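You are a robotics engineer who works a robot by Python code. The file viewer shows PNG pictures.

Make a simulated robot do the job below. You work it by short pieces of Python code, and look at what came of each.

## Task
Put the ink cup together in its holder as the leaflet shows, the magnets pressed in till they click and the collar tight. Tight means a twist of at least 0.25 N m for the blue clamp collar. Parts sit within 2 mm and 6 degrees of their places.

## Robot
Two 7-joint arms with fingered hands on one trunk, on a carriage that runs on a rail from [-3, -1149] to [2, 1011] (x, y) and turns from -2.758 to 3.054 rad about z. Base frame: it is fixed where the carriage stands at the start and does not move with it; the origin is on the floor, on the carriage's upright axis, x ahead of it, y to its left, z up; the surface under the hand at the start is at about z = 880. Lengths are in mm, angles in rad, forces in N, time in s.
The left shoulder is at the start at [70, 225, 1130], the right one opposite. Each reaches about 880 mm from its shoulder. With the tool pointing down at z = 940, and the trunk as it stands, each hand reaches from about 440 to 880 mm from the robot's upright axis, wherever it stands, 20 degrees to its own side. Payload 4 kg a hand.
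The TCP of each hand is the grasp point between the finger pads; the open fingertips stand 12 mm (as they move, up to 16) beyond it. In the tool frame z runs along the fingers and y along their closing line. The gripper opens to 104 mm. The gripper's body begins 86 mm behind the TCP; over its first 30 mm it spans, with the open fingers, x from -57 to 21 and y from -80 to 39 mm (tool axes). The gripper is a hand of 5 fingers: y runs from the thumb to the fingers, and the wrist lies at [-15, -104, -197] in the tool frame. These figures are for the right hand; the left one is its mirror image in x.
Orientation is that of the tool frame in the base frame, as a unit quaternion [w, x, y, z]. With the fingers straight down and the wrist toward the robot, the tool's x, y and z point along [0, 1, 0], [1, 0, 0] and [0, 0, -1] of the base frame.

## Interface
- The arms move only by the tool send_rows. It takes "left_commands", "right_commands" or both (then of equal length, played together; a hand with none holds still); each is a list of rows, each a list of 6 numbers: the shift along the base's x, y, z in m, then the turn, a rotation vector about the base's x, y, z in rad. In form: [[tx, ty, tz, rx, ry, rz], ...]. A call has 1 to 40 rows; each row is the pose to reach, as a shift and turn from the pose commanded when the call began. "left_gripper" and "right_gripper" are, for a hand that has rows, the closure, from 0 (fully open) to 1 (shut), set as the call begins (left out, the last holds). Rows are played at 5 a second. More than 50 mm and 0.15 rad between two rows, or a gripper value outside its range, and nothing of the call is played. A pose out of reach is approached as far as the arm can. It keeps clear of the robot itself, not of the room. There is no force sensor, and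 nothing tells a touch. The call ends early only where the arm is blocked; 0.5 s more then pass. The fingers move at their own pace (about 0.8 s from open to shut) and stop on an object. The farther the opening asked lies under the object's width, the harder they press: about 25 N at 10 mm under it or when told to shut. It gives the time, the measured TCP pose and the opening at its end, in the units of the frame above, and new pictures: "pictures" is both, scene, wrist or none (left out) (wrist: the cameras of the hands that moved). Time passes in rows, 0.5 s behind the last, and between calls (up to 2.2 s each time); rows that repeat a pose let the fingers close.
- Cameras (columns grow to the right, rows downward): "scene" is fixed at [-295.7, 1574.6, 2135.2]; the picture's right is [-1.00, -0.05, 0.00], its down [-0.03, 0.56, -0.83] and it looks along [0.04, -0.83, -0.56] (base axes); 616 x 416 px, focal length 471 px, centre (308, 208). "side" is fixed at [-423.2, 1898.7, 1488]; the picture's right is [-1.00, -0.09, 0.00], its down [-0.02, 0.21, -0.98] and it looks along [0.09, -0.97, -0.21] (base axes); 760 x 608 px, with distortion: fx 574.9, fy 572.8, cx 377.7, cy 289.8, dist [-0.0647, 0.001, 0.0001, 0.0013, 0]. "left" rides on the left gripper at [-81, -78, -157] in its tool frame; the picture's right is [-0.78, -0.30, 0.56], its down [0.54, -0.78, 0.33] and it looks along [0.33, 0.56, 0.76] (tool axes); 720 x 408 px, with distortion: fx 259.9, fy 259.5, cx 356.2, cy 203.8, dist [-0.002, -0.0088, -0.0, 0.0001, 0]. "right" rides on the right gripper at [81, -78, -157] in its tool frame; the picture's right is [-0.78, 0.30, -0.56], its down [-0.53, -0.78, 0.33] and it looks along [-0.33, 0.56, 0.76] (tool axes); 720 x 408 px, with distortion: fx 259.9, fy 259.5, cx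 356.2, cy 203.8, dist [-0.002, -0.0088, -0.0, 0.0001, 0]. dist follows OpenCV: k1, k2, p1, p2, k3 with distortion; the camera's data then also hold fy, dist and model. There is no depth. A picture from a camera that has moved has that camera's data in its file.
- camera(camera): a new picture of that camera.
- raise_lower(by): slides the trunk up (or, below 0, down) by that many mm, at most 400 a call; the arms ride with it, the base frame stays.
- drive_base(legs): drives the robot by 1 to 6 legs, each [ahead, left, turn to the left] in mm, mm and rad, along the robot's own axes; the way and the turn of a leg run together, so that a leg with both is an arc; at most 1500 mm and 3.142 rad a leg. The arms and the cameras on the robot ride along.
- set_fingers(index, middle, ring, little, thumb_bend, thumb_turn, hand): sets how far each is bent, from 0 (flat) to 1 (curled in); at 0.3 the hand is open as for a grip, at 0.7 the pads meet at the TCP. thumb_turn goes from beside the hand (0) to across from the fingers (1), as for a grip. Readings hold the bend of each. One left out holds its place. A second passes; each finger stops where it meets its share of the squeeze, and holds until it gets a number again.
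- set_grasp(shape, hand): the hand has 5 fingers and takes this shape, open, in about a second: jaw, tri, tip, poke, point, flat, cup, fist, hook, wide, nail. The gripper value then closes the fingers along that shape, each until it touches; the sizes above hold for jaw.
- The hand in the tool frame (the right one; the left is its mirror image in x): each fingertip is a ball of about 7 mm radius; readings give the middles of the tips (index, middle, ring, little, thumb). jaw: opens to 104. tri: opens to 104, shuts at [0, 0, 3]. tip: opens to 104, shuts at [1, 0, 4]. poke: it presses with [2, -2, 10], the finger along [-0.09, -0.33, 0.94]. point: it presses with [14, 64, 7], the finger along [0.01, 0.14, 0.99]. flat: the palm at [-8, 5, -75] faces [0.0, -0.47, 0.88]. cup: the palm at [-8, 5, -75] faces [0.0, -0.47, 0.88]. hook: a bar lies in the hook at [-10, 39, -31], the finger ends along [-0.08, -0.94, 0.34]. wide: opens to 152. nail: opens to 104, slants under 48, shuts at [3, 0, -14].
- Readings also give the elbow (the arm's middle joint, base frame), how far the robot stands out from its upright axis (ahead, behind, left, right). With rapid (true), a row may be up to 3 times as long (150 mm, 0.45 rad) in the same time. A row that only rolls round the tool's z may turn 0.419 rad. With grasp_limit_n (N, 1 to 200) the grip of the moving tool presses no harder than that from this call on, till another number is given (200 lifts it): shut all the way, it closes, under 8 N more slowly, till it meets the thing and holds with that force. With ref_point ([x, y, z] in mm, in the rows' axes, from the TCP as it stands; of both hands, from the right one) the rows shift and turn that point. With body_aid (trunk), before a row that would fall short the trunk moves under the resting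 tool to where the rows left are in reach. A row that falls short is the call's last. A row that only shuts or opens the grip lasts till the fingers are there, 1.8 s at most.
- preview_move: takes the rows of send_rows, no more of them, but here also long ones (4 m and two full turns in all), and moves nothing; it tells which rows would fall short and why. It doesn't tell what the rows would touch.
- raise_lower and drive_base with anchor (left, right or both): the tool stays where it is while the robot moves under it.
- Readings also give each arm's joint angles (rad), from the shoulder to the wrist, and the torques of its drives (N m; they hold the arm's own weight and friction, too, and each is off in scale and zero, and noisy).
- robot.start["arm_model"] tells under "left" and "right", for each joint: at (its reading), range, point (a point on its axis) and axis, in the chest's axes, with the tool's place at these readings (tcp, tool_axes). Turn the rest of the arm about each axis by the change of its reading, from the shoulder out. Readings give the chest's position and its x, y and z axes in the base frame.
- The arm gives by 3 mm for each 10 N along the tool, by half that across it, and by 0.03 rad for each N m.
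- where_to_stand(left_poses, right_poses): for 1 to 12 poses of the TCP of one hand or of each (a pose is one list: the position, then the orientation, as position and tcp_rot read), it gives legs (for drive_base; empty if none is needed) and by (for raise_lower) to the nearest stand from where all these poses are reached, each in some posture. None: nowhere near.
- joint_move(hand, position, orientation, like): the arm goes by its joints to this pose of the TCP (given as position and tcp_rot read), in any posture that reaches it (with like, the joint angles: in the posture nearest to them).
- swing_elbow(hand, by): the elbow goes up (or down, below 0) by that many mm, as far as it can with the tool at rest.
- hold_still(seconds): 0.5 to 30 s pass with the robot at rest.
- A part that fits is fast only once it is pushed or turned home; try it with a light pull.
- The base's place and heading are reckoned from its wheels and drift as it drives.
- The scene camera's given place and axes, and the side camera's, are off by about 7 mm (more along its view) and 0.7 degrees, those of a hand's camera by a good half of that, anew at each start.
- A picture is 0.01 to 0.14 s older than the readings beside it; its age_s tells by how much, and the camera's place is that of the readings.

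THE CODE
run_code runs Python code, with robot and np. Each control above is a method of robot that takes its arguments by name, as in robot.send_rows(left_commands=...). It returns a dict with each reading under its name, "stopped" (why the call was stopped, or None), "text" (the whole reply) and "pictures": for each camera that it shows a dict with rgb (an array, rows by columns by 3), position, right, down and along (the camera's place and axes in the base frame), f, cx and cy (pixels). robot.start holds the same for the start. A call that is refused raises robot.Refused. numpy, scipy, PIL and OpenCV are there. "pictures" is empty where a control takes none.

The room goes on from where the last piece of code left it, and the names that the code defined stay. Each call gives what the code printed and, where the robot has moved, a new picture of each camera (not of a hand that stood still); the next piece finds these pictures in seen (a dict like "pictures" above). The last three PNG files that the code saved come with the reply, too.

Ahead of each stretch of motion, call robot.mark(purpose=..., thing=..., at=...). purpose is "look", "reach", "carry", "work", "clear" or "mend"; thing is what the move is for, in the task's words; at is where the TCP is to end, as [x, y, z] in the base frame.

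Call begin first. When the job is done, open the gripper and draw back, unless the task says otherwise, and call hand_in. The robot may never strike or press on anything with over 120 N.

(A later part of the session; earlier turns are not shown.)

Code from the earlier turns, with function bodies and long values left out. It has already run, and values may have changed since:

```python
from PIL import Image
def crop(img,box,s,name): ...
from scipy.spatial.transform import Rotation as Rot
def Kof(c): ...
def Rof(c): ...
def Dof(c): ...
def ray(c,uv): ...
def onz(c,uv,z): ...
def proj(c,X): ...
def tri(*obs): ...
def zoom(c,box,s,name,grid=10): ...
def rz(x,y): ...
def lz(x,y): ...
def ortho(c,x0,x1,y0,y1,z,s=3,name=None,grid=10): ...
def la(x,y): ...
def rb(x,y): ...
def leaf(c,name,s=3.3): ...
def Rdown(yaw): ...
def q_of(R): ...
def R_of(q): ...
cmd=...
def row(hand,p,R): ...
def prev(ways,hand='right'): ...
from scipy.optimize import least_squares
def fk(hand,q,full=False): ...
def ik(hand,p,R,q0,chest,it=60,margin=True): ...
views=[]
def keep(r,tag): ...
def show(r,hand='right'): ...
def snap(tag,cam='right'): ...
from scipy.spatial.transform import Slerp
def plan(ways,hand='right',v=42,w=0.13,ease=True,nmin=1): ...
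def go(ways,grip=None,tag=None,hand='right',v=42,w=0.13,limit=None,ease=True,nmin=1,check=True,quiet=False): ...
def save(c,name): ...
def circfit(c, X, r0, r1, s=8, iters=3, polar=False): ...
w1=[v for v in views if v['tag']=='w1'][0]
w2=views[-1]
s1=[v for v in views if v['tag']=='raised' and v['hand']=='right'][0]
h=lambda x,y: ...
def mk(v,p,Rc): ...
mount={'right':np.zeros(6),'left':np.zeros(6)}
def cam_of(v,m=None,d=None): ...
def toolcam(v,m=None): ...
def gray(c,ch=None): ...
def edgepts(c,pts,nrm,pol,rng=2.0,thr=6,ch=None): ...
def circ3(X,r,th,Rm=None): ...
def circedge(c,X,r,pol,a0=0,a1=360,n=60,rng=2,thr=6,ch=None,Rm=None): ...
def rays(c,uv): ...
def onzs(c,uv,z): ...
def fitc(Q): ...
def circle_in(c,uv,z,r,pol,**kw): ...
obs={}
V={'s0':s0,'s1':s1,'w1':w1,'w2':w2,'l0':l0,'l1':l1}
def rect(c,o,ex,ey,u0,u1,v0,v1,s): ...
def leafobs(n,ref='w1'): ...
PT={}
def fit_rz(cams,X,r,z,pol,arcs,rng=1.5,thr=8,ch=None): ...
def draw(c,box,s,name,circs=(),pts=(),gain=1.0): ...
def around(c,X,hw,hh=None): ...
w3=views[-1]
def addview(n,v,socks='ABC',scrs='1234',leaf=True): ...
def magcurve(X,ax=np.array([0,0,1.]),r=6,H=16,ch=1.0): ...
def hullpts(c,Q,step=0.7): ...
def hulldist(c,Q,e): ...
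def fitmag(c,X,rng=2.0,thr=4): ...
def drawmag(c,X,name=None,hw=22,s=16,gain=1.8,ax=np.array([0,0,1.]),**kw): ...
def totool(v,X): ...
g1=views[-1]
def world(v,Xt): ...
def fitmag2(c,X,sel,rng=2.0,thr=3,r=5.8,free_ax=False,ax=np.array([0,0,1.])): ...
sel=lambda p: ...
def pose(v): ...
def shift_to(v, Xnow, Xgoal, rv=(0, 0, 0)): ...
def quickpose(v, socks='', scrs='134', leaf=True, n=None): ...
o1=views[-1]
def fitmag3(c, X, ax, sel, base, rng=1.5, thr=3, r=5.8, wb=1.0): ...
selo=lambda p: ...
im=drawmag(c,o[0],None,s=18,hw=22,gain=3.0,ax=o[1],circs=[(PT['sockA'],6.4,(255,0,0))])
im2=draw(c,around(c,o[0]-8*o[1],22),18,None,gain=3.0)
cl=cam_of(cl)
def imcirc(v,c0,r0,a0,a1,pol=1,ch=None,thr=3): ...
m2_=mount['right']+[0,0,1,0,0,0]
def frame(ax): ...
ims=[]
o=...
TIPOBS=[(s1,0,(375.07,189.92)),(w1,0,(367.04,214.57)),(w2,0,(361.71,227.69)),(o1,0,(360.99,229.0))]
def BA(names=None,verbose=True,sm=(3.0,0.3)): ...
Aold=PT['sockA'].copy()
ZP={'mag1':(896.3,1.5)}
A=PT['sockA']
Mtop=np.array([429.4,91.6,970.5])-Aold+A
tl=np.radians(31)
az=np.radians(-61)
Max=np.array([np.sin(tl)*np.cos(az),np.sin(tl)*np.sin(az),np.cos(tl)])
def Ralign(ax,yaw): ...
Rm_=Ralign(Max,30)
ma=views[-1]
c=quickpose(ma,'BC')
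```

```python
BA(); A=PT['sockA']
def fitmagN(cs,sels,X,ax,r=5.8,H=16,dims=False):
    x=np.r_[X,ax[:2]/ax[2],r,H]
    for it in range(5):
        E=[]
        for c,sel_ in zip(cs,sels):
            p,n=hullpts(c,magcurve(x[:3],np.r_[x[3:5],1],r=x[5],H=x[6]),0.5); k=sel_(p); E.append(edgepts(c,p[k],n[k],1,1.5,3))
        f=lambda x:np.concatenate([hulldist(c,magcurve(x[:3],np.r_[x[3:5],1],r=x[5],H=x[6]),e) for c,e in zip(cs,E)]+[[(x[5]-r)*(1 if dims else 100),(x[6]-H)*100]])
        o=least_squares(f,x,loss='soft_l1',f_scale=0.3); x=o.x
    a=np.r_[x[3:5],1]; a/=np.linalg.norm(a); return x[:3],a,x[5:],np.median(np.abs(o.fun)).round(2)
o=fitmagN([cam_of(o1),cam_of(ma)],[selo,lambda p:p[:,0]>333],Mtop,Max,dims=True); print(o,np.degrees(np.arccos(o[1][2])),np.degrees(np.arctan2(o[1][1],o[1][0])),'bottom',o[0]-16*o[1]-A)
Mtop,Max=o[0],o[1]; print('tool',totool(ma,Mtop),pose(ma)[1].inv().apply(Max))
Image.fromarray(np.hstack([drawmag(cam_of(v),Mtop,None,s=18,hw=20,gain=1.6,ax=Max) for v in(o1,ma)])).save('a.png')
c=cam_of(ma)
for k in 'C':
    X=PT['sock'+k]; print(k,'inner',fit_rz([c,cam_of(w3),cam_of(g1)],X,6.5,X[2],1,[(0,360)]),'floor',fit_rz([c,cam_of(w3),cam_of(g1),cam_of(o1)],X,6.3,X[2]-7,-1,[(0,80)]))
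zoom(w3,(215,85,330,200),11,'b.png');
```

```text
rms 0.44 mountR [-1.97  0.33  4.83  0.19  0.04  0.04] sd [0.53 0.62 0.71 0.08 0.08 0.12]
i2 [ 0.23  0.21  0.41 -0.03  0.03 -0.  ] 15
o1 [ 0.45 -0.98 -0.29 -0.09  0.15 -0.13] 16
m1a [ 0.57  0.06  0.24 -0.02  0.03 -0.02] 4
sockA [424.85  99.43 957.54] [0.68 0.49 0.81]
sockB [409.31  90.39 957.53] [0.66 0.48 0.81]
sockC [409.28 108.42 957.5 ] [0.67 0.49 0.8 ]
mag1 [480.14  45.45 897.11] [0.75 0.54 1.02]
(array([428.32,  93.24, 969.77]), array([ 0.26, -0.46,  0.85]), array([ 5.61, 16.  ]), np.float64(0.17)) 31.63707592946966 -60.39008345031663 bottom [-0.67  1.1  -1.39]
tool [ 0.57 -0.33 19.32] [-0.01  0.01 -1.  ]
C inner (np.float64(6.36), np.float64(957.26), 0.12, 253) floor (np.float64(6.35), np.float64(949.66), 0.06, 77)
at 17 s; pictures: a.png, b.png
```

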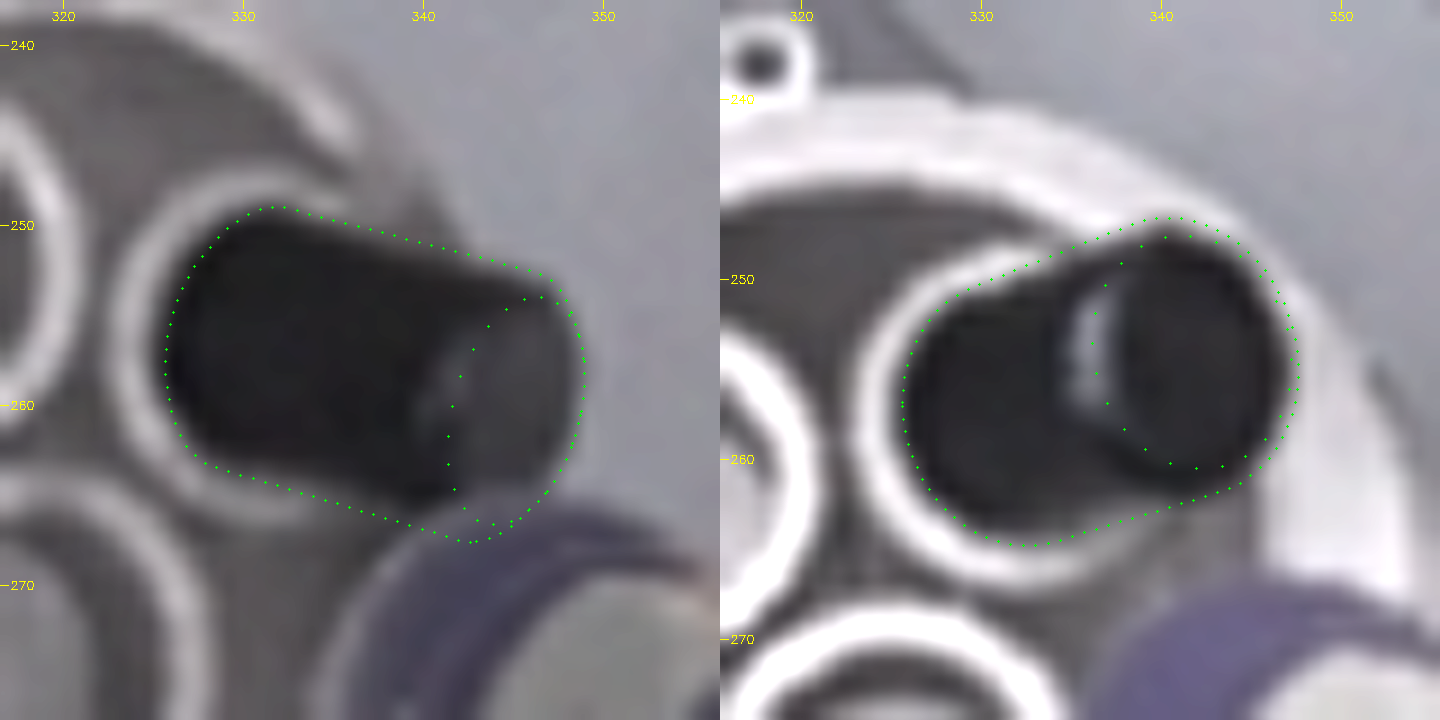

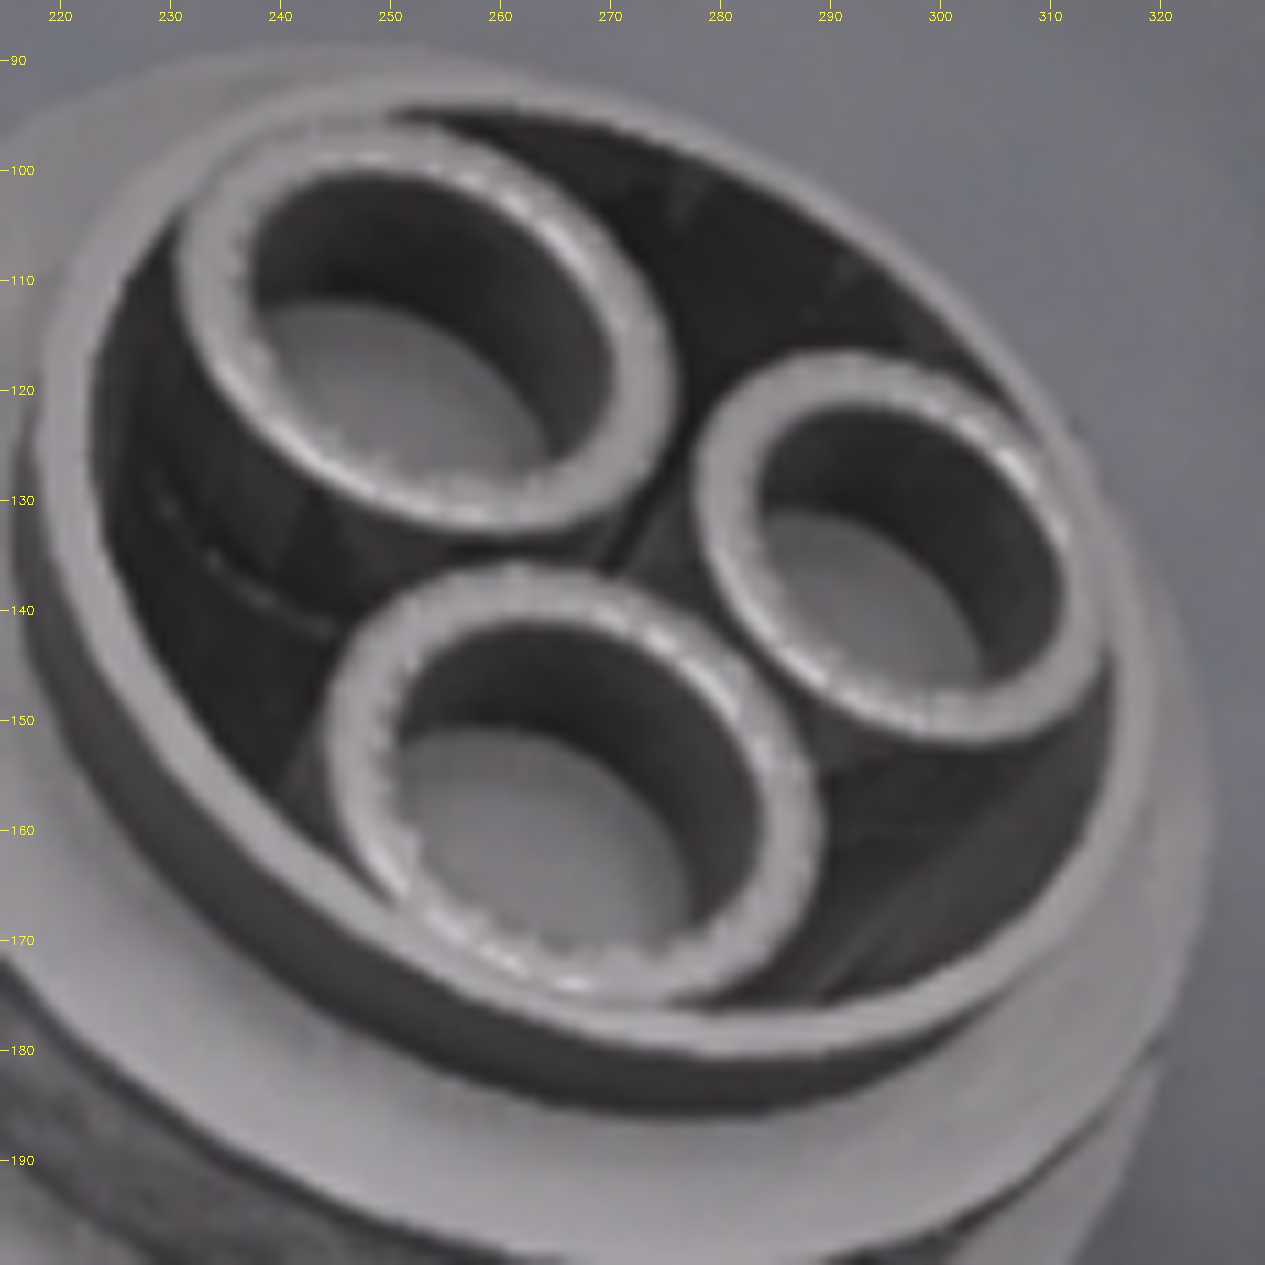

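```python
p,R=shift_to(ma,world(ma,[0.2,-0.8,-0.6]),Mtop)
r=go([(p,R)],v=8,tag='m1b'); mb=views[-1]; c=quickpose(mb,'C'); print('top in tool',totool(mb,Mtop))
im=drawmag(c,Mtop,None,s=16,hw=26,gain=1.8,ax=Max)
e=totool(mb,Mtop)-[0.2,-0.8,-0.6]
if np.abs(e).max()<1.2:
    r=go([(p,R)],grip=1.0,limit=10,tag='m1c'); mc=views[-1]; c=quickpose(mc,'C')
    im=np.hstack([im,drawmag(c,Mtop,None,s=16,hw=26,gain=1.8,ax=Max,circs=[(PT['sockA'],6.4,(255,0,0))])])
Image.fromarray(im).save('a.png')
```

```text
t 18.3 stopped None | pos [428.8  93.6 970.8] err [-0.53 -0.02  1.96] rot err deg [-0.09 -0.23 -0.03] w 26.7
  tips [[-0.3, 20.1, 4.7], [-7.8, -4.1, -46.9], [-25.3, -6.9, -56.0], [-35.8, -7.9, -62.0], [-0.4, -21.1, 3.0]] bend [0.6, 0.93, 0.95, 0.96, 0.6, 1.0]
  q [1.143, 0.518, -1.461, 2.04, -2.302, 0.885, -1.876] tau [16.1, -2.52, 8.3, 2.82, -0.34, -1.32, -0.06] chest [1.2, 0.8, 1239.8]
pose m1b [428.59  93.79 969.77] d [-0.21  0.19 -1.03  0.02  0.21  0.07] ['scr1', 'scr3', 'scr4', 'sockC'] 4 rms 0.81
top in tool [-0.29 -0.5  -0.18]
t 20.0 stopped None | pos [428.9  93.7 970.6] err [-0.43  0.08  1.76] rot err deg [-0.09 -0.23 -0.03] w 9.8
  tips [[0.9, 10.2, 3.8], [-7.5, -3.3, -52.9], [-23.9, -7.4, -61.8], [-35.9, -6.8, -66.9], [0.6, -10.7, 2.0]] bend [0.68, 0.97, 0.99, 1.0, 0.66, 1.0]
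  q [1.143, 0.518, -1.461, 2.04, -2.304, 0.885, -1.876] tau [16.16, -2.12, 8.27, 3.26, -0.29, -1.13, -0.03] chest [1.2, 0.9, 1239.8]
pose m1c [428.83  93.86 969.45] d [-0.07  0.16 -1.15 -0.02  0.2   0.02] ['scr1', 'scr3', 'scr4', 'sockC'] 4 rms 0.87
at 20 s; pictures: scene, right, side, a.png
```

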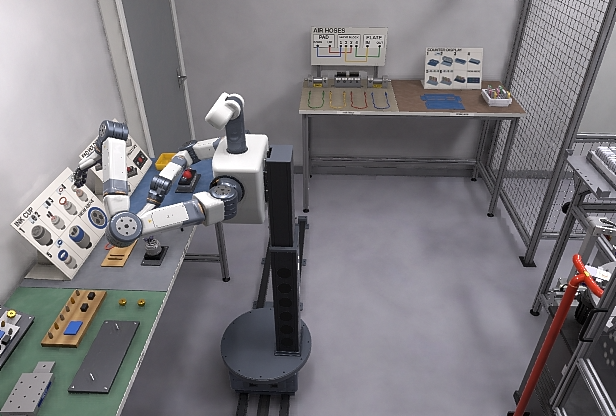

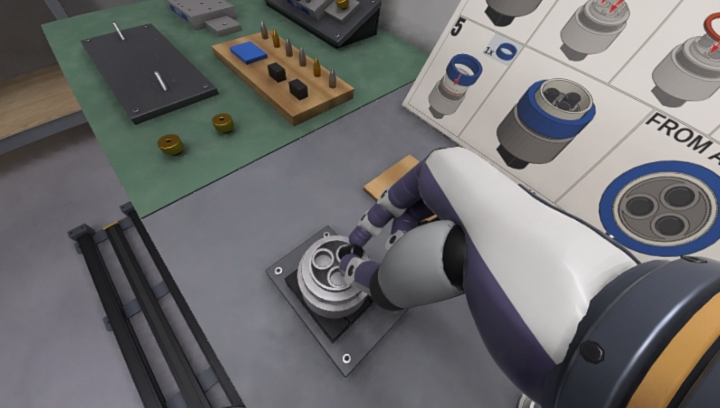

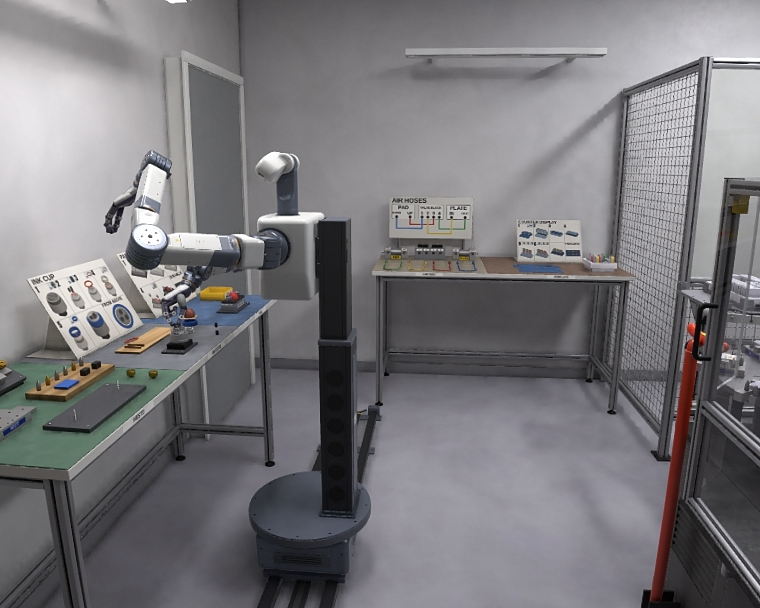

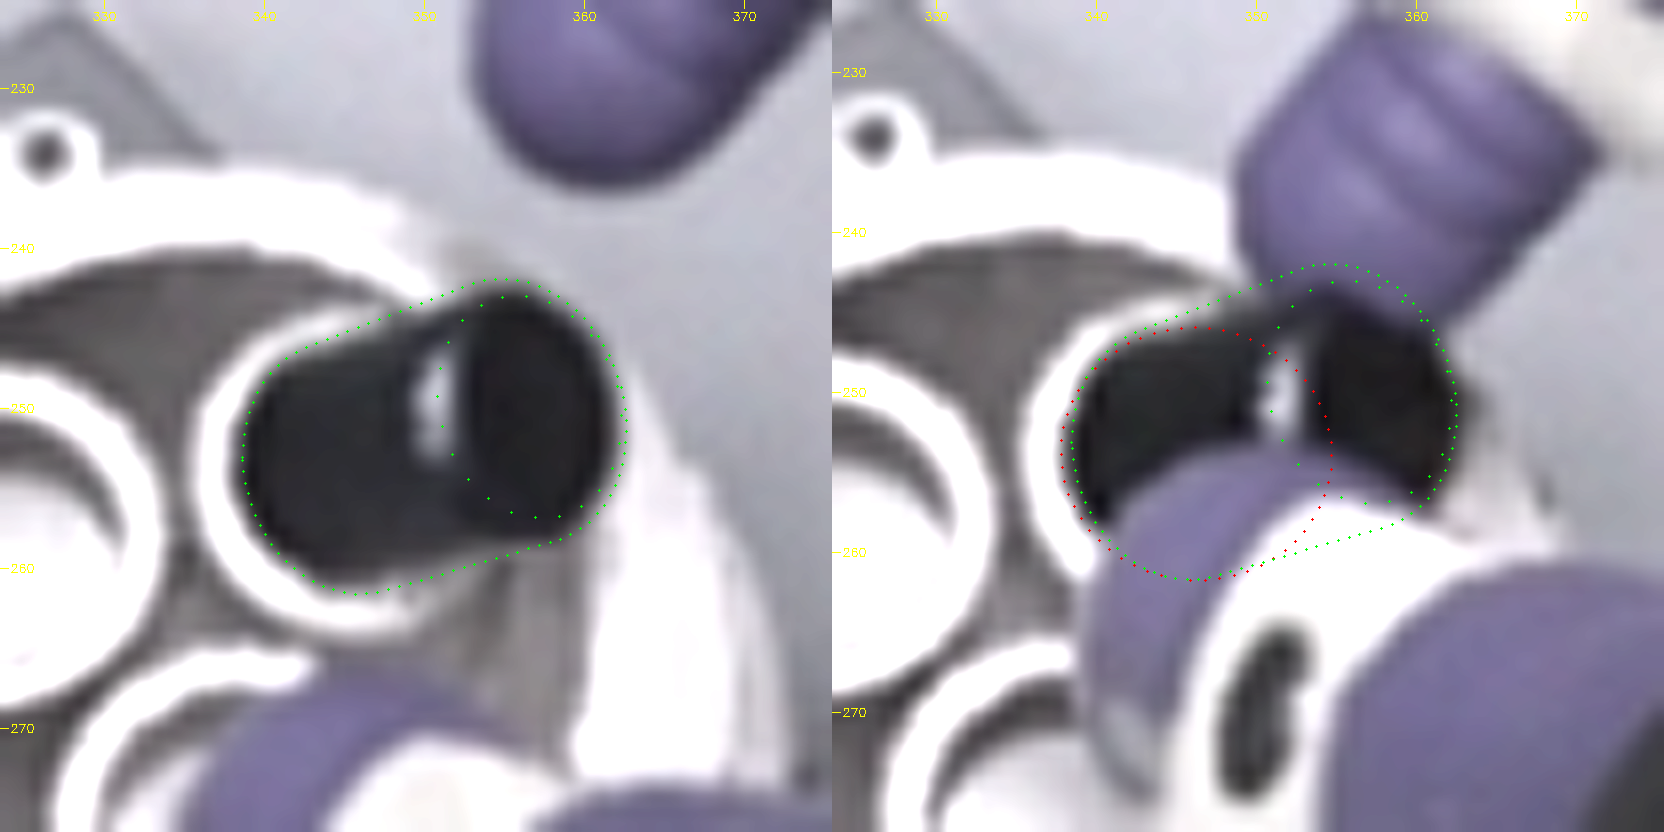

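```python
Bt=totool(mc,Mtop-16*Max)+[0,-0.3,0]; Tt=totool(mc,Mtop)+[0,-0.5,0]; print(Bt,Tt)
p0,R0=cmd['right']; off=(p0-pose(mc)[0])*0.6   # command minus actual, partly kept
R1=Rdown(30); B0=world(mc,Bt); sl=Slerp([0,1],Rot.concatenate([R0,R1])); ways=[]
for s in np.linspace(0.2,1,5):
    R=sl(s); B=B0*(1-s)+s*(A+[0,0,-2.0]); ways.append((B-R.apply(Bt)+off+(1-s)*off*0.66,R))
print([w[0] for w in ways])
r=go(ways,tag='m1d',w=0.1); md=views[-1]; c=quickpose(md,'BC')
top=world(md,Tt); ax=top-world(md,Bt); ax/=np.linalg.norm(ax); print('top',top-A,'bottom',world(md,Bt)-A)
drawmag(c,top,'a.png',s=18,hw=30,gain=2.0,ax=ax,circs=[(PT['sockA'],6.4,(255,0,0))]);
```

```text
[ 0.13 -1.12 15.57] [-0.08 -1.24 -0.43]
[array([428.77,  94.72, 969.55]), array([428.16,  95.92, 970.11]), array([427.52,  97.16, 970.5 ]), array([426.86,  98.44, 970.71]), array([426.19,  99.74, 970.74])]
t 21.8 stopped None | pos [427.2 100.3 971.5] err [1.01 0.56 0.76] rot err deg [ 0.04 -0.16 -0.26] w 9.2
  tips [[0.9, 10.2, 3.8], [-7.2, -1.6, -59.2], [-25.1, -4.2, -66.0], [-37.0, -4.4, -71.2], [-0.2, -11.4, 2.9]] bend [0.68, 1.0, 1.0, 1.0, 0.67, 1.0]
  q [1.353, 0.225, -1.602, 2.028, -2.424, 1.419, -1.817] tau [17.27, -3.18, 8.08, 1.79, -0.73, -0.3, 0.04] chest [1.1, 0.8, 1239.8]
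pose m1d [426.99  99.49 971.63] d [-0.21 -0.81  0.13 -0.07  0.05  0.08] ['scr1', 'scr3', 'scr4', 'sockC'] 4 rms 0.7
top [ 1.1  -0.64 14.51] bottom [ 1.13 -0.4  -1.49]
at 22 s; pictures: scene, right, side, a.png
```

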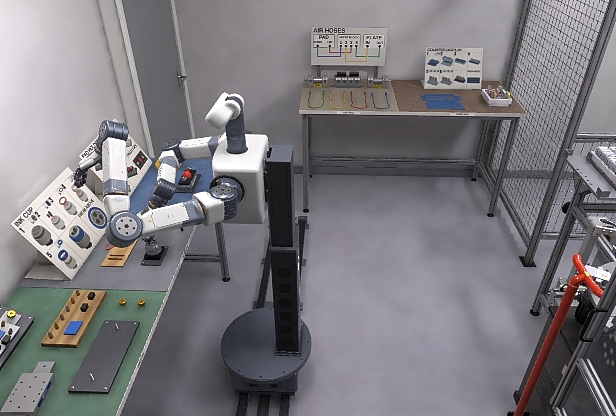

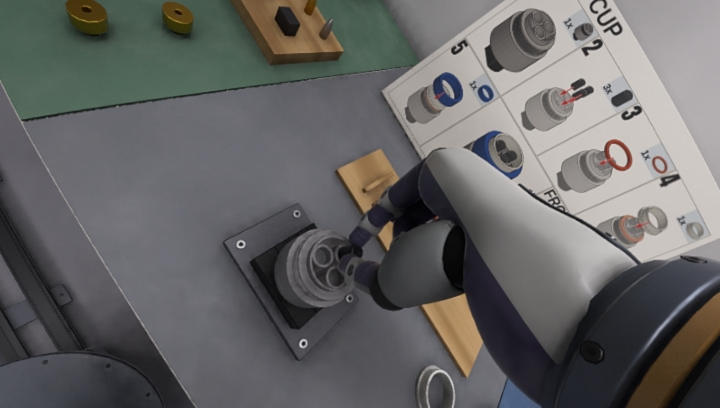

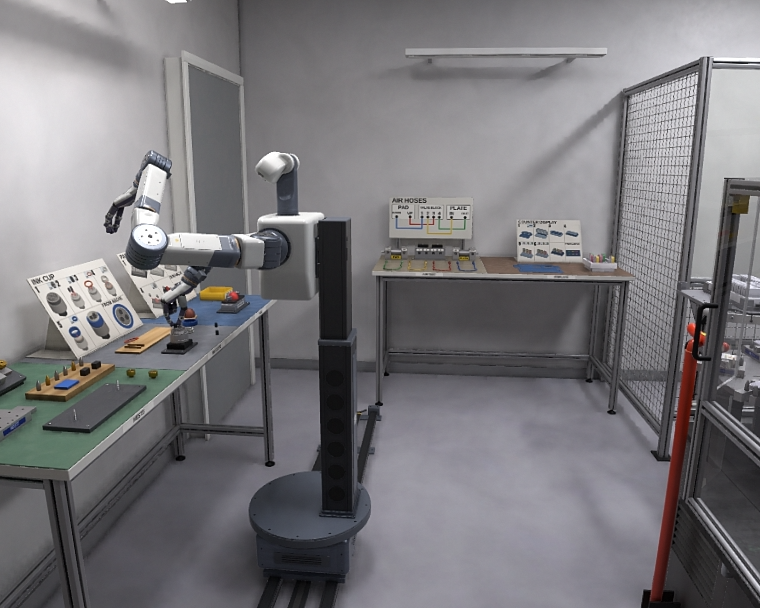

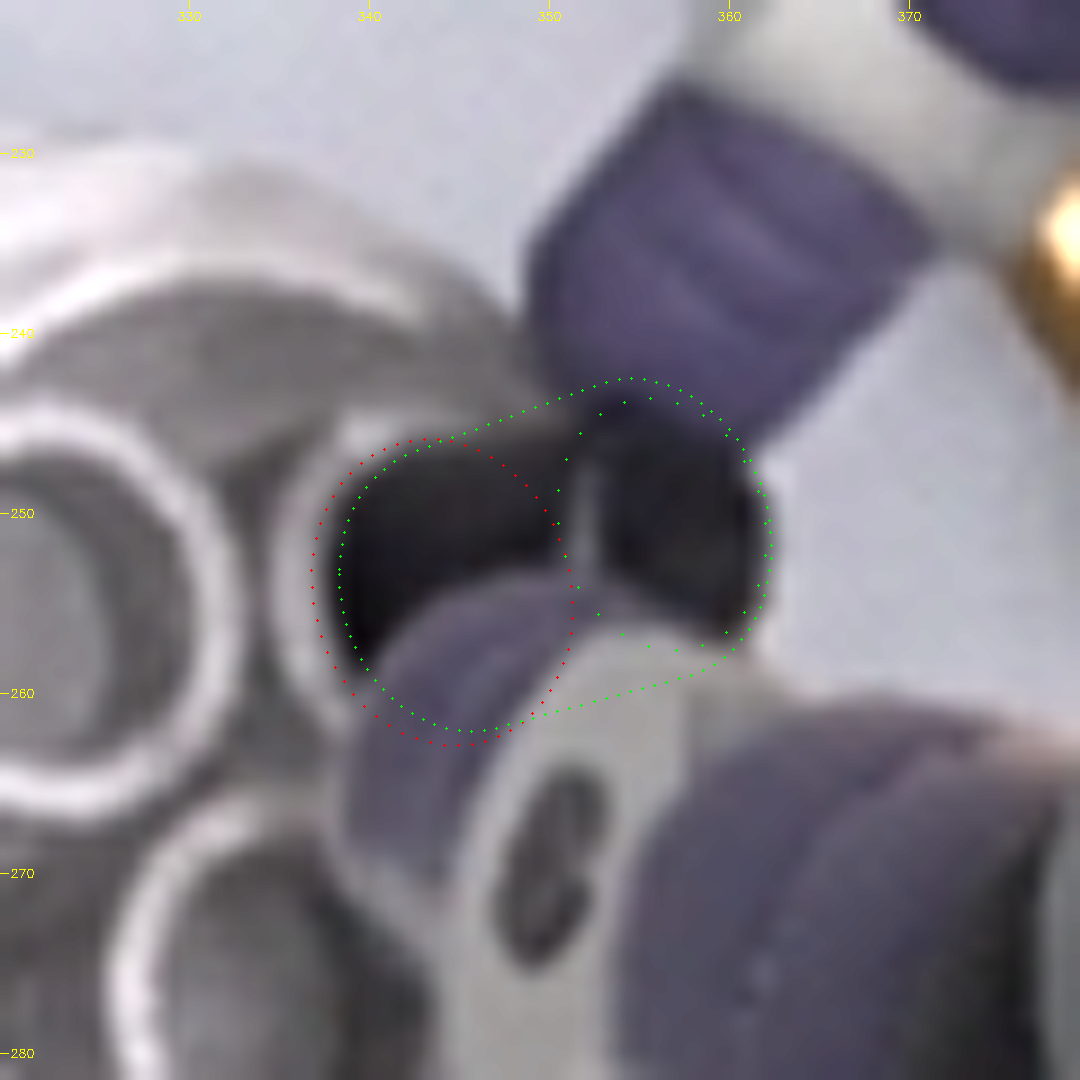

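```python
robot.mark(purpose='work',thing='first magnet',at=[425,100,968])
p,R=cmd['right']
r=go([(p+[-1.1,0.5,0],R),(p+[-1.1,0.5,-3.2],R)],tag='m1e',v=1.6,ease=False); me=views[-1]; c=quickpose(me,'BC')
top=world(me,Tt); ax=top-world(me,Bt); ax/=np.linalg.norm(ax); print('top',top-A,'bottom',world(me,Bt)-A)
drawmag(c,top,'a.png',s=18,hw=30,gain=2.0,ax=ax,circs=[(PT['sockA'],6.4,(255,0,0))]);
```

```text
t 22.6 stopped None | pos [424.5  99.6 969.5] err [-0.59 -0.64  1.96] rot err deg [-0.06 -0.1  -0.1 ] w 9.4
  tips [[0.9, 10.2, 3.8], [-7.2, -1.6, -59.2], [-25.1, -4.2, -66.0], [-37.0, -4.4, -71.2], [-0.2, -11.4, 2.9]] bend [0.68, 1.0, 1.0, 1.0, 0.67, 1.0]
  q [1.347, 0.225, -1.607, 2.032, -2.431, 1.417, -1.812] tau [16.3, -2.91, 7.94, 2.21, -0.56, -0.52, 0.06] chest [1.3, 0.9, 1239.8]
pose m1e [424.93  99.69 969.74] d [ 0.43  0.09  0.24  0.04  0.09 -0.01] ['scr3', 'scr4', 'sockC'] 3 rms 1.67
top [-0.96 -0.44 12.62] bottom [-0.96 -0.2  -3.38]
at 23 s; pictures: scene, right, side, a.png
```

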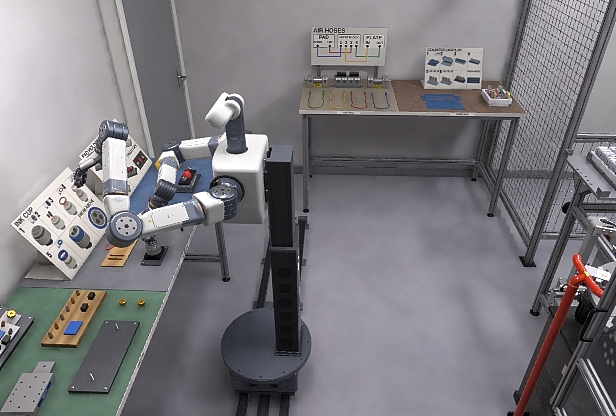

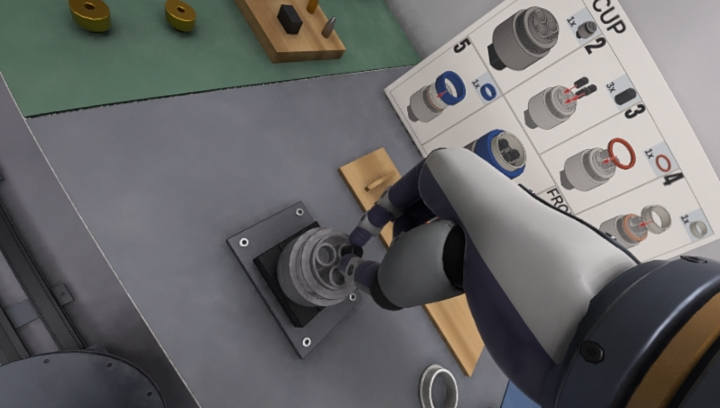

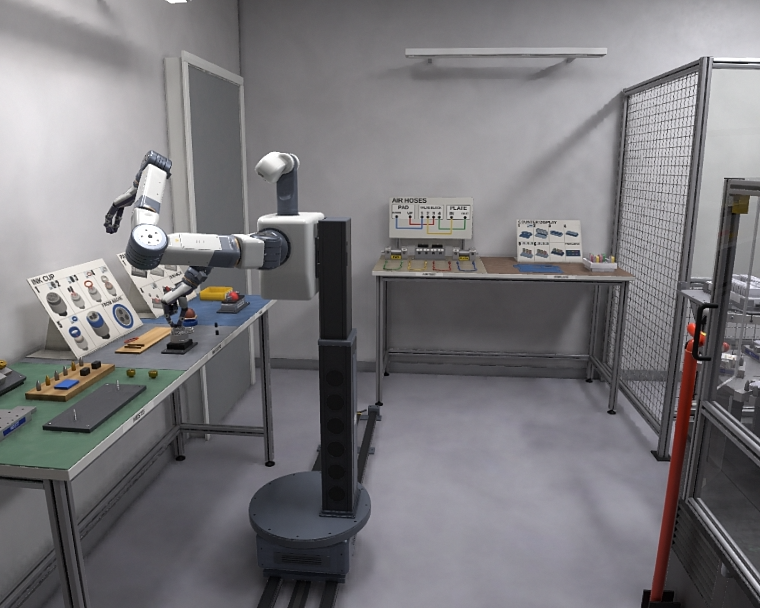

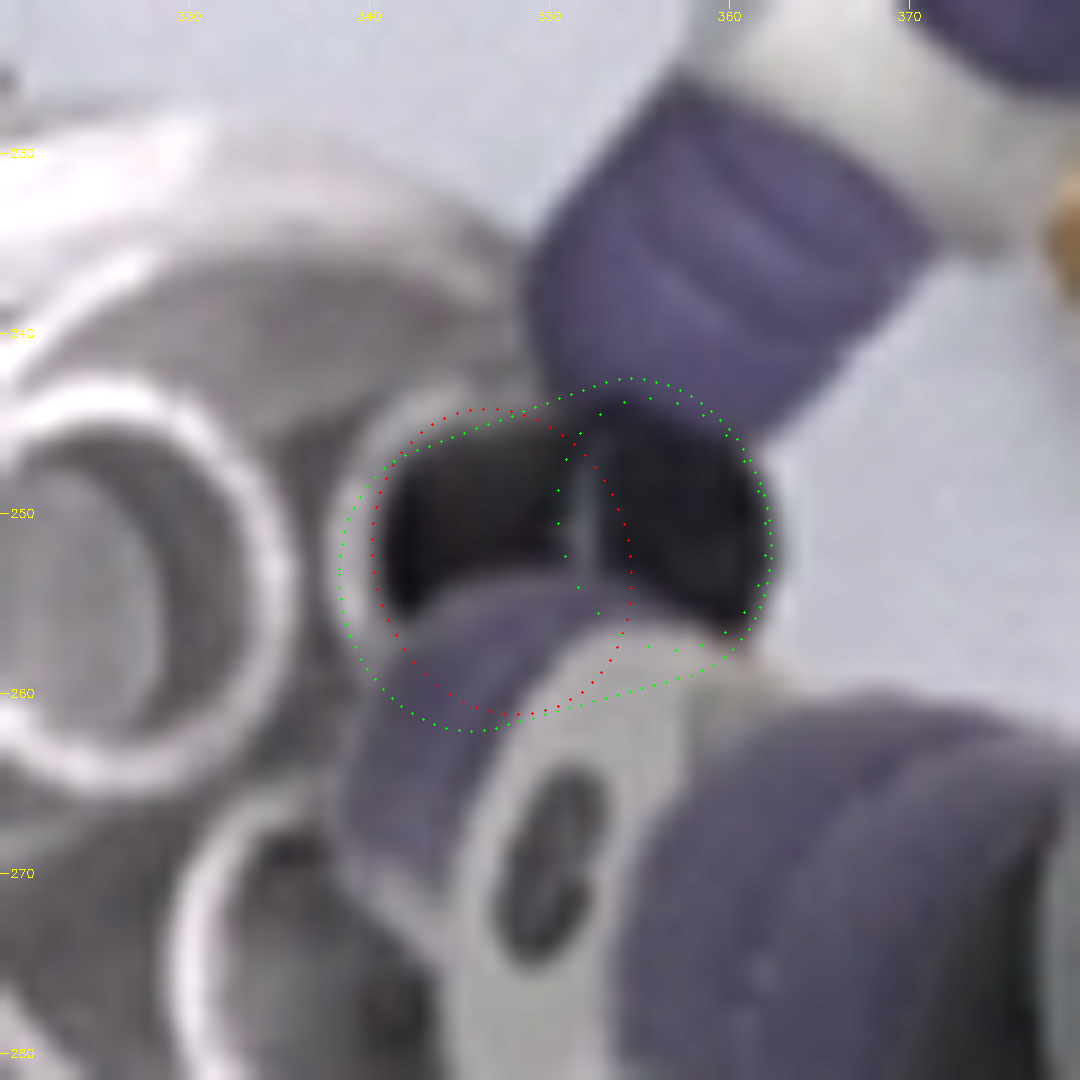

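```python
p,R=cmd['right']
robot.mark(purpose='clear',thing='first magnet',at=[425,100,988])
r=go([(p,R)],grip=0.8,tag='m1f'); mf=views[-1]; c=quickpose(mf,'C')
im=drawmag(c,A+[0,0,12],None,s=16,hw=25,gain=2.0,circs=[(PT['sockA'],6.4,(255,0,0))])
Image.fromarray(im).save('a.png')
```

```text
t 24.1 stopped None | pos [424.4  99.5 969.6] err [-0.69 -0.74  2.06] rot err deg [-0.06 -0.1  -0.1 ] w 20.6
  tips [[0.1, 17.6, 3.2], [-9.1, -4.4, -48.0], [-25.1, -6.9, -55.5], [-36.8, -6.8, -63.2], [-0.4, -18.3, 3.4]] bend [0.61, 0.93, 0.95, 0.97, 0.62, 1.0]
  q [1.347, 0.225, -1.607, 2.032, -2.431, 1.417, -1.812] tau [17.08, -2.55, 8.24, 1.61, -0.65, -0.48, 0.01] chest [1.2, 0.8, 1239.8]
pose m1f [424.69  99.46 969.18] d [ 0.29 -0.04 -0.42  0.07 -0.01 -0.  ] ['scr3', 'scr4', 'sockC'] 3 rms 0.67
at 24 s; pictures: scene, right, side, a.png
```

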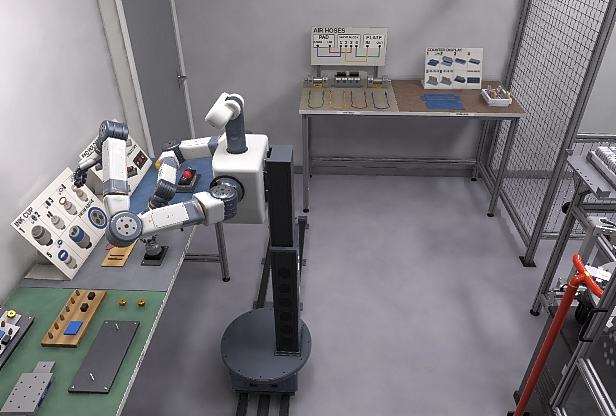

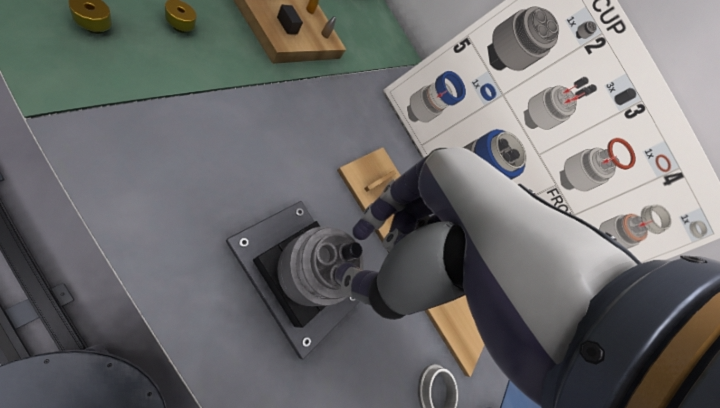

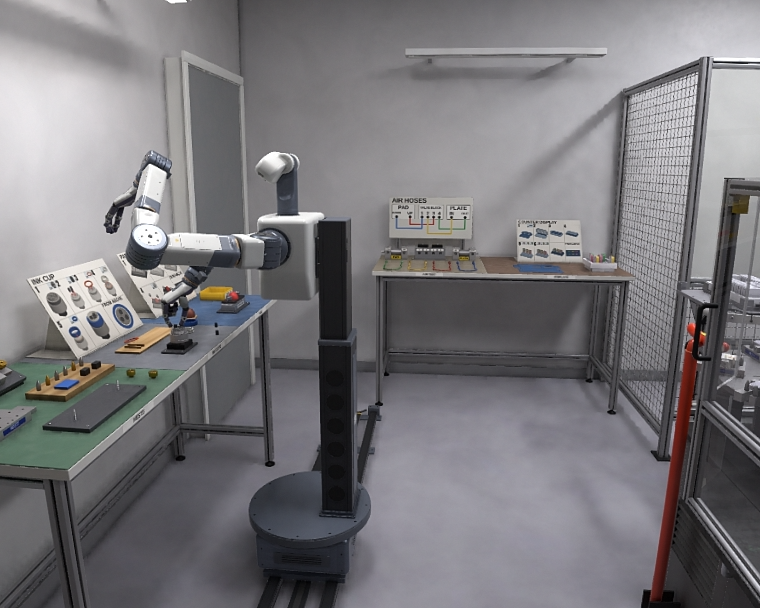

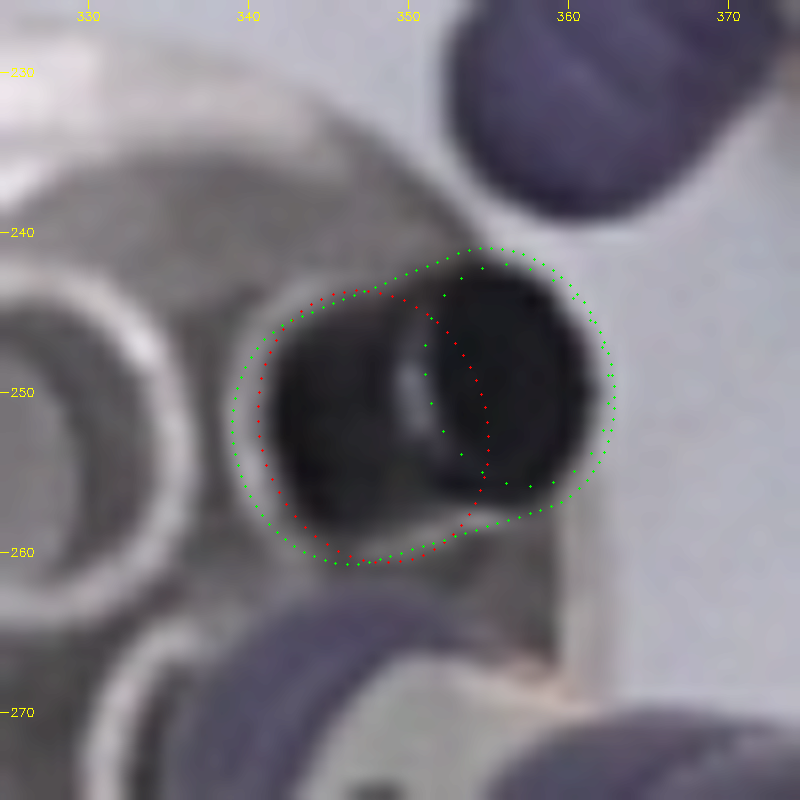

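```python
def magtop(c,S_,h0,r=5.7,sel=None):
    # height of a magnet's top over the rim, for a magnet on the socket's axis
    h=h0
    for it in range(4):
        X=S_+[0,0,h]; p,n=hullpts(c,magcurve(X,r=r,ch=1.2),0.5); d=proj(c,X)[0]-proj(c,X-[0,0,5])[0]; d/=np.linalg.norm(d)
        k=(n@d>0.35)
        if sel is not None: k&=sel(p)
        e=edgepts(c,p[k],n[k],1,2.0,3)
        o=least_squares(lambda x:hulldist(c,magcurve(S_+[x[1],x[2],x[0]],r=r,ch=1.2),e).tolist()+[x[1]*20,x[2]*20],[h,0,0],loss='soft_l1',f_scale=0.25); h=o.x[0]
    return round(h,2),np.median(np.abs(o.fun)).round(2),len(e)
print('height',magtop(c,A,10.5))
r=go([([A[0]+0.3,A[1]+0.2,984],30)],v=10)
robot.mark(purpose='work',thing='first magnet',at=[425,100,974])
r=go([([A[0]+0.3,A[1]+0.2,984],30)],grip=1.0,limit=25,tag='p0'); quickpose(views[-1],'BC')
r=go([([A[0]+0.3,A[1]+0.2,968],30)],v=4,tag='p1'); p1=views[-1]; c=quickpose(p1,'BC')
drawmag(c,A+[0,0,8],'a.png',s=16,hw=30,gain=2.0,circs=[(PT['sockA'],6.4,(255,0,0))]);
```

```text
height (np.float64(11.21), np.float64(0.13), 37)
t 25.0 stopped None | pos [425.4  98.5 984.9] err [ 0.25 -1.13  0.9 ] rot err deg [ 0.14 -0.21 -0.1 ] w 20.6
  tips [[0.1, 17.6, 3.2], [-9.2, -4.6, -46.8], [-25.7, -8.2, -54.9], [-35.2, -8.1, -61.6], [-0.4, -18.3, 3.4]] bend [0.61, 0.93, 0.95, 0.96, 0.62, 1.0]
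  q [1.374, 0.227, -1.581, 2.042, -2.393, 1.435, -1.819] tau [17.74, -3.25, 8.76, 0.93, -0.57, -0.38, 0.03] chest [1.1, 0.7, 1239.8]
t 26.3 stopped None | pos [425.3  98.9 984.8] err [ 0.15 -0.73  0.8 ] rot err deg [-0.06 -0.1  -0.1 ] w 0.0
  tips [[1.8, 5.3, 4.5], [-9.0, -4.0, -47.0], [-25.7, -8.2, -54.9], [-35.2, -8.1, -61.6], [-0.3, -6.5, 3.1]] bend [0.7, 0.93, 0.95, 0.96, 0.7, 1.0]
  q [1.374, 0.225, -1.583, 2.04, -2.393, 1.435, -1.819] tau [16.86, -2.67, 8.35, 1.27, -0.67, -0.46, 0.02] chest [1.2, 0.8, 1239.8]
pose p0 [425.71  99.11 984.74] d [ 0.41  0.21 -0.06  0.02  0.05 -0.02] ['scr1', 'scr3', 'scr4', 'sockB', 'sockC'] 5 rms 0.59
t 27.8 stopped None | pos [424.6  99.6 974.3] err [-0.55 -0.03  6.3 ] rot err deg [ 0.23 -0.53 -0.16] w 0.0
  tips [[3.0, -5.9, 0.9], [-9.9, -2.9, -53.2], [-25.0, -7.1, -59.7], [-36.9, -8.2, -65.8], [-7.5, 4.0, -0.4]] bend [0.73, 0.97, 0.98, 0.99, 0.72, 1.0]
  q [1.356, 0.225, -1.604, 2.035, -2.428, 1.417, -1.81] tau [13.12, -2.93, 3.36, 1.35, 0.51, 0.0, -0.04] chest [-1.6, -0.0, 1239.3]
pose p1 [425.6   99.58 973.82] d [ 1.   -0.02 -0.48  0.06  0.09  0.05] ['scr1', 'scr3', 'scr4', 'sockB', 'sockC'] 5 rms 0.77
at 28 s; pictures: scene, right, side, a.png
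```

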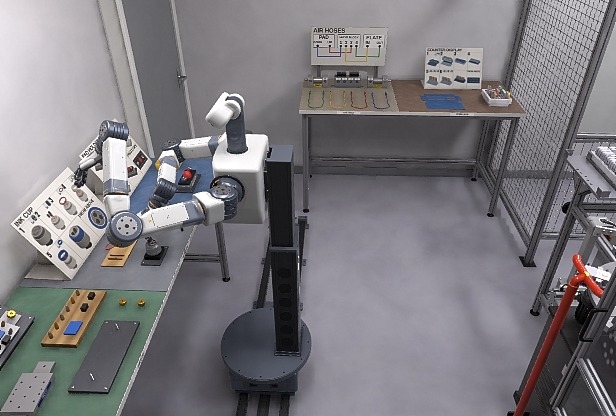

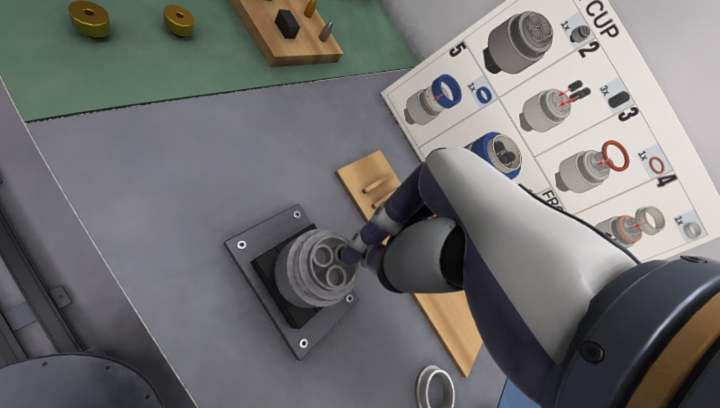

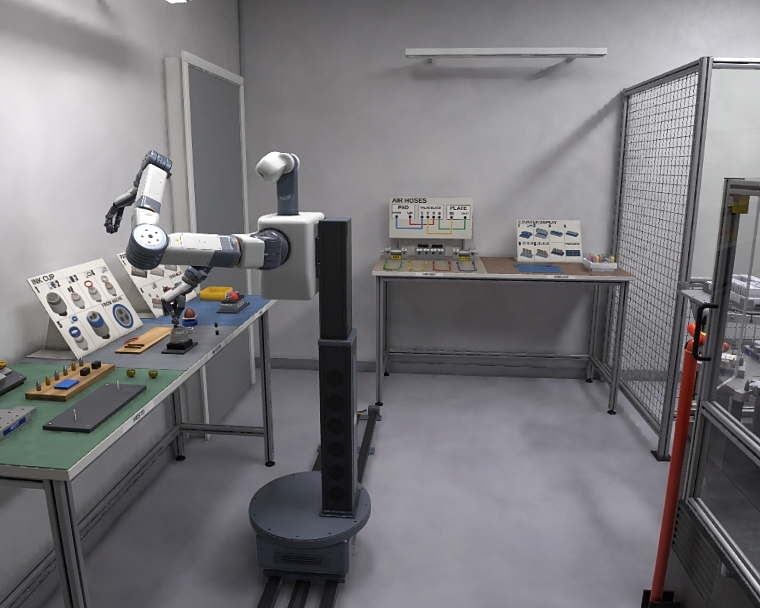

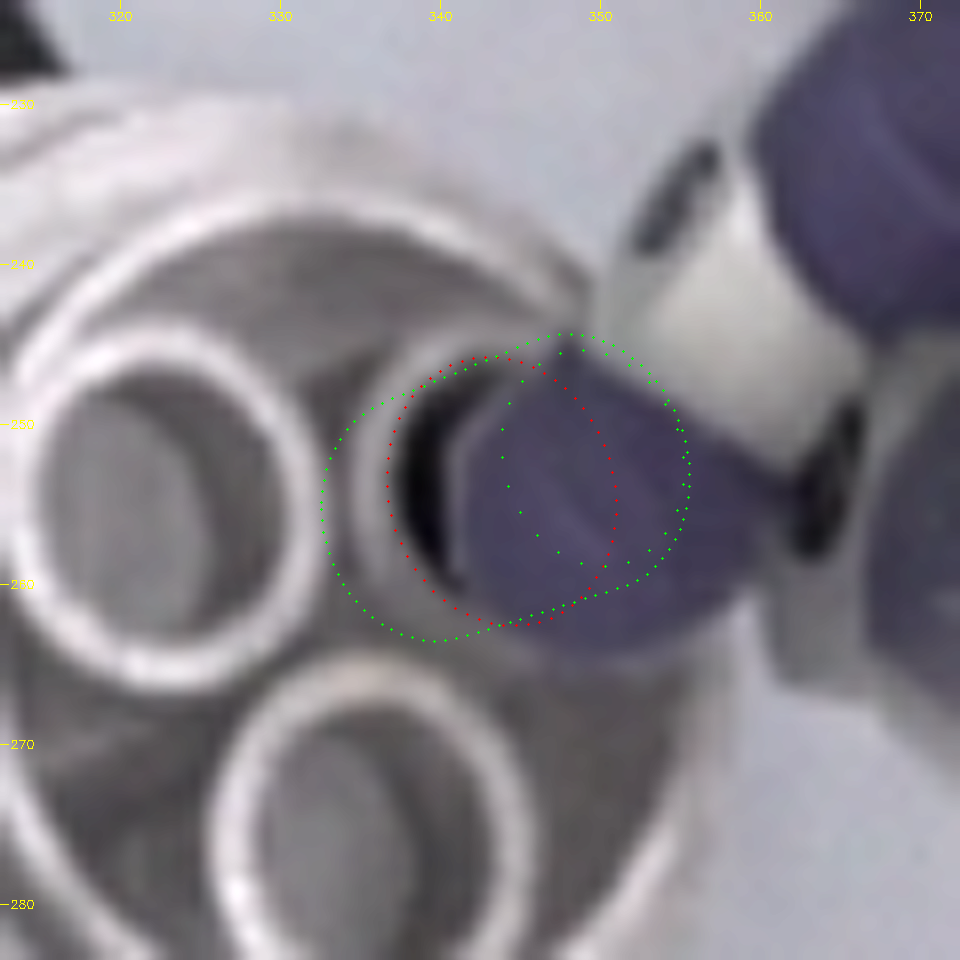

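```python
robot.mark(purpose='clear',thing='first magnet',at=[425,100,990])
r=go([([A[0]+0.3,A[1]+0.2,990],30)],v=12)
r=robot.set_grasp(shape='poke',hand='right'); show(r); p2=snap('p2'); c=quickpose(p2,'BC'); h_=magtop(c,A,9); print('height',h_)
drawmag(c,A+[0,0,h_[0]],'a.png',s=16,hw=34,gain=2.0,circs=[(PT['sockA'],6.4,(255,0,0))],pts=[world(p2,p2['tips'][0])]);
```

```text
t 28.7 stopped None | pos [425.6  98.  990.8] err [ 0.45 -1.63  0.8 ] rot err deg [ 0.2  -0.11 -0.1 ] w 0.0
  tips [[3.0, -5.9, 0.9], [-8.6, -4.0, -47.1], [-24.2, -6.9, -56.3], [-36.1, -7.6, -61.2], [-7.5, 1.7, 0.2]] bend [0.72, 0.93, 0.95, 0.97, 0.7, 1.0]
  q [1.388, 0.225, -1.574, 2.047, -2.377, 1.442, -1.815] tau [16.63, -2.8, 8.4, 1.29, -0.68, -0.4, 0.04] chest [-1.3, 0.1, 1239.1]
t 30.3 stopped None | pos [425.6  98.  990.4] err [ 0.45 -1.63  0.4 ] rot err deg [ 0.2  -0.11 -0.1 ] w 0.0
  tips [[1.6, 7.2, 4.2], [-8.9, -3.1, -41.4], [-25.1, -5.0, -50.9], [-37.8, -7.6, -58.6], [11.8, 0.8, -38.2]] bend [0.66, 0.9, 0.92, 0.93, 1.0, 0.94]
  q [1.388, 0.225, -1.576, 2.047, -2.377, 1.442, -1.815] tau [17.27, -2.17, 8.4, 0.94, -0.64, -0.44, 0.01] chest [1.3, 0.3, 1239.9]
pose p2 [424.98  98.37 990.49] d [-0.62  0.37  0.09 -0.12  0.1  -0.02] ['scr3', 'scr4', 'sockB', 'sockC'] 4 rms 0.75
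height (np.float64(9.15), np.float64(0.09), 35)
at 30 s; pictures: scene, right, side, a.png
```

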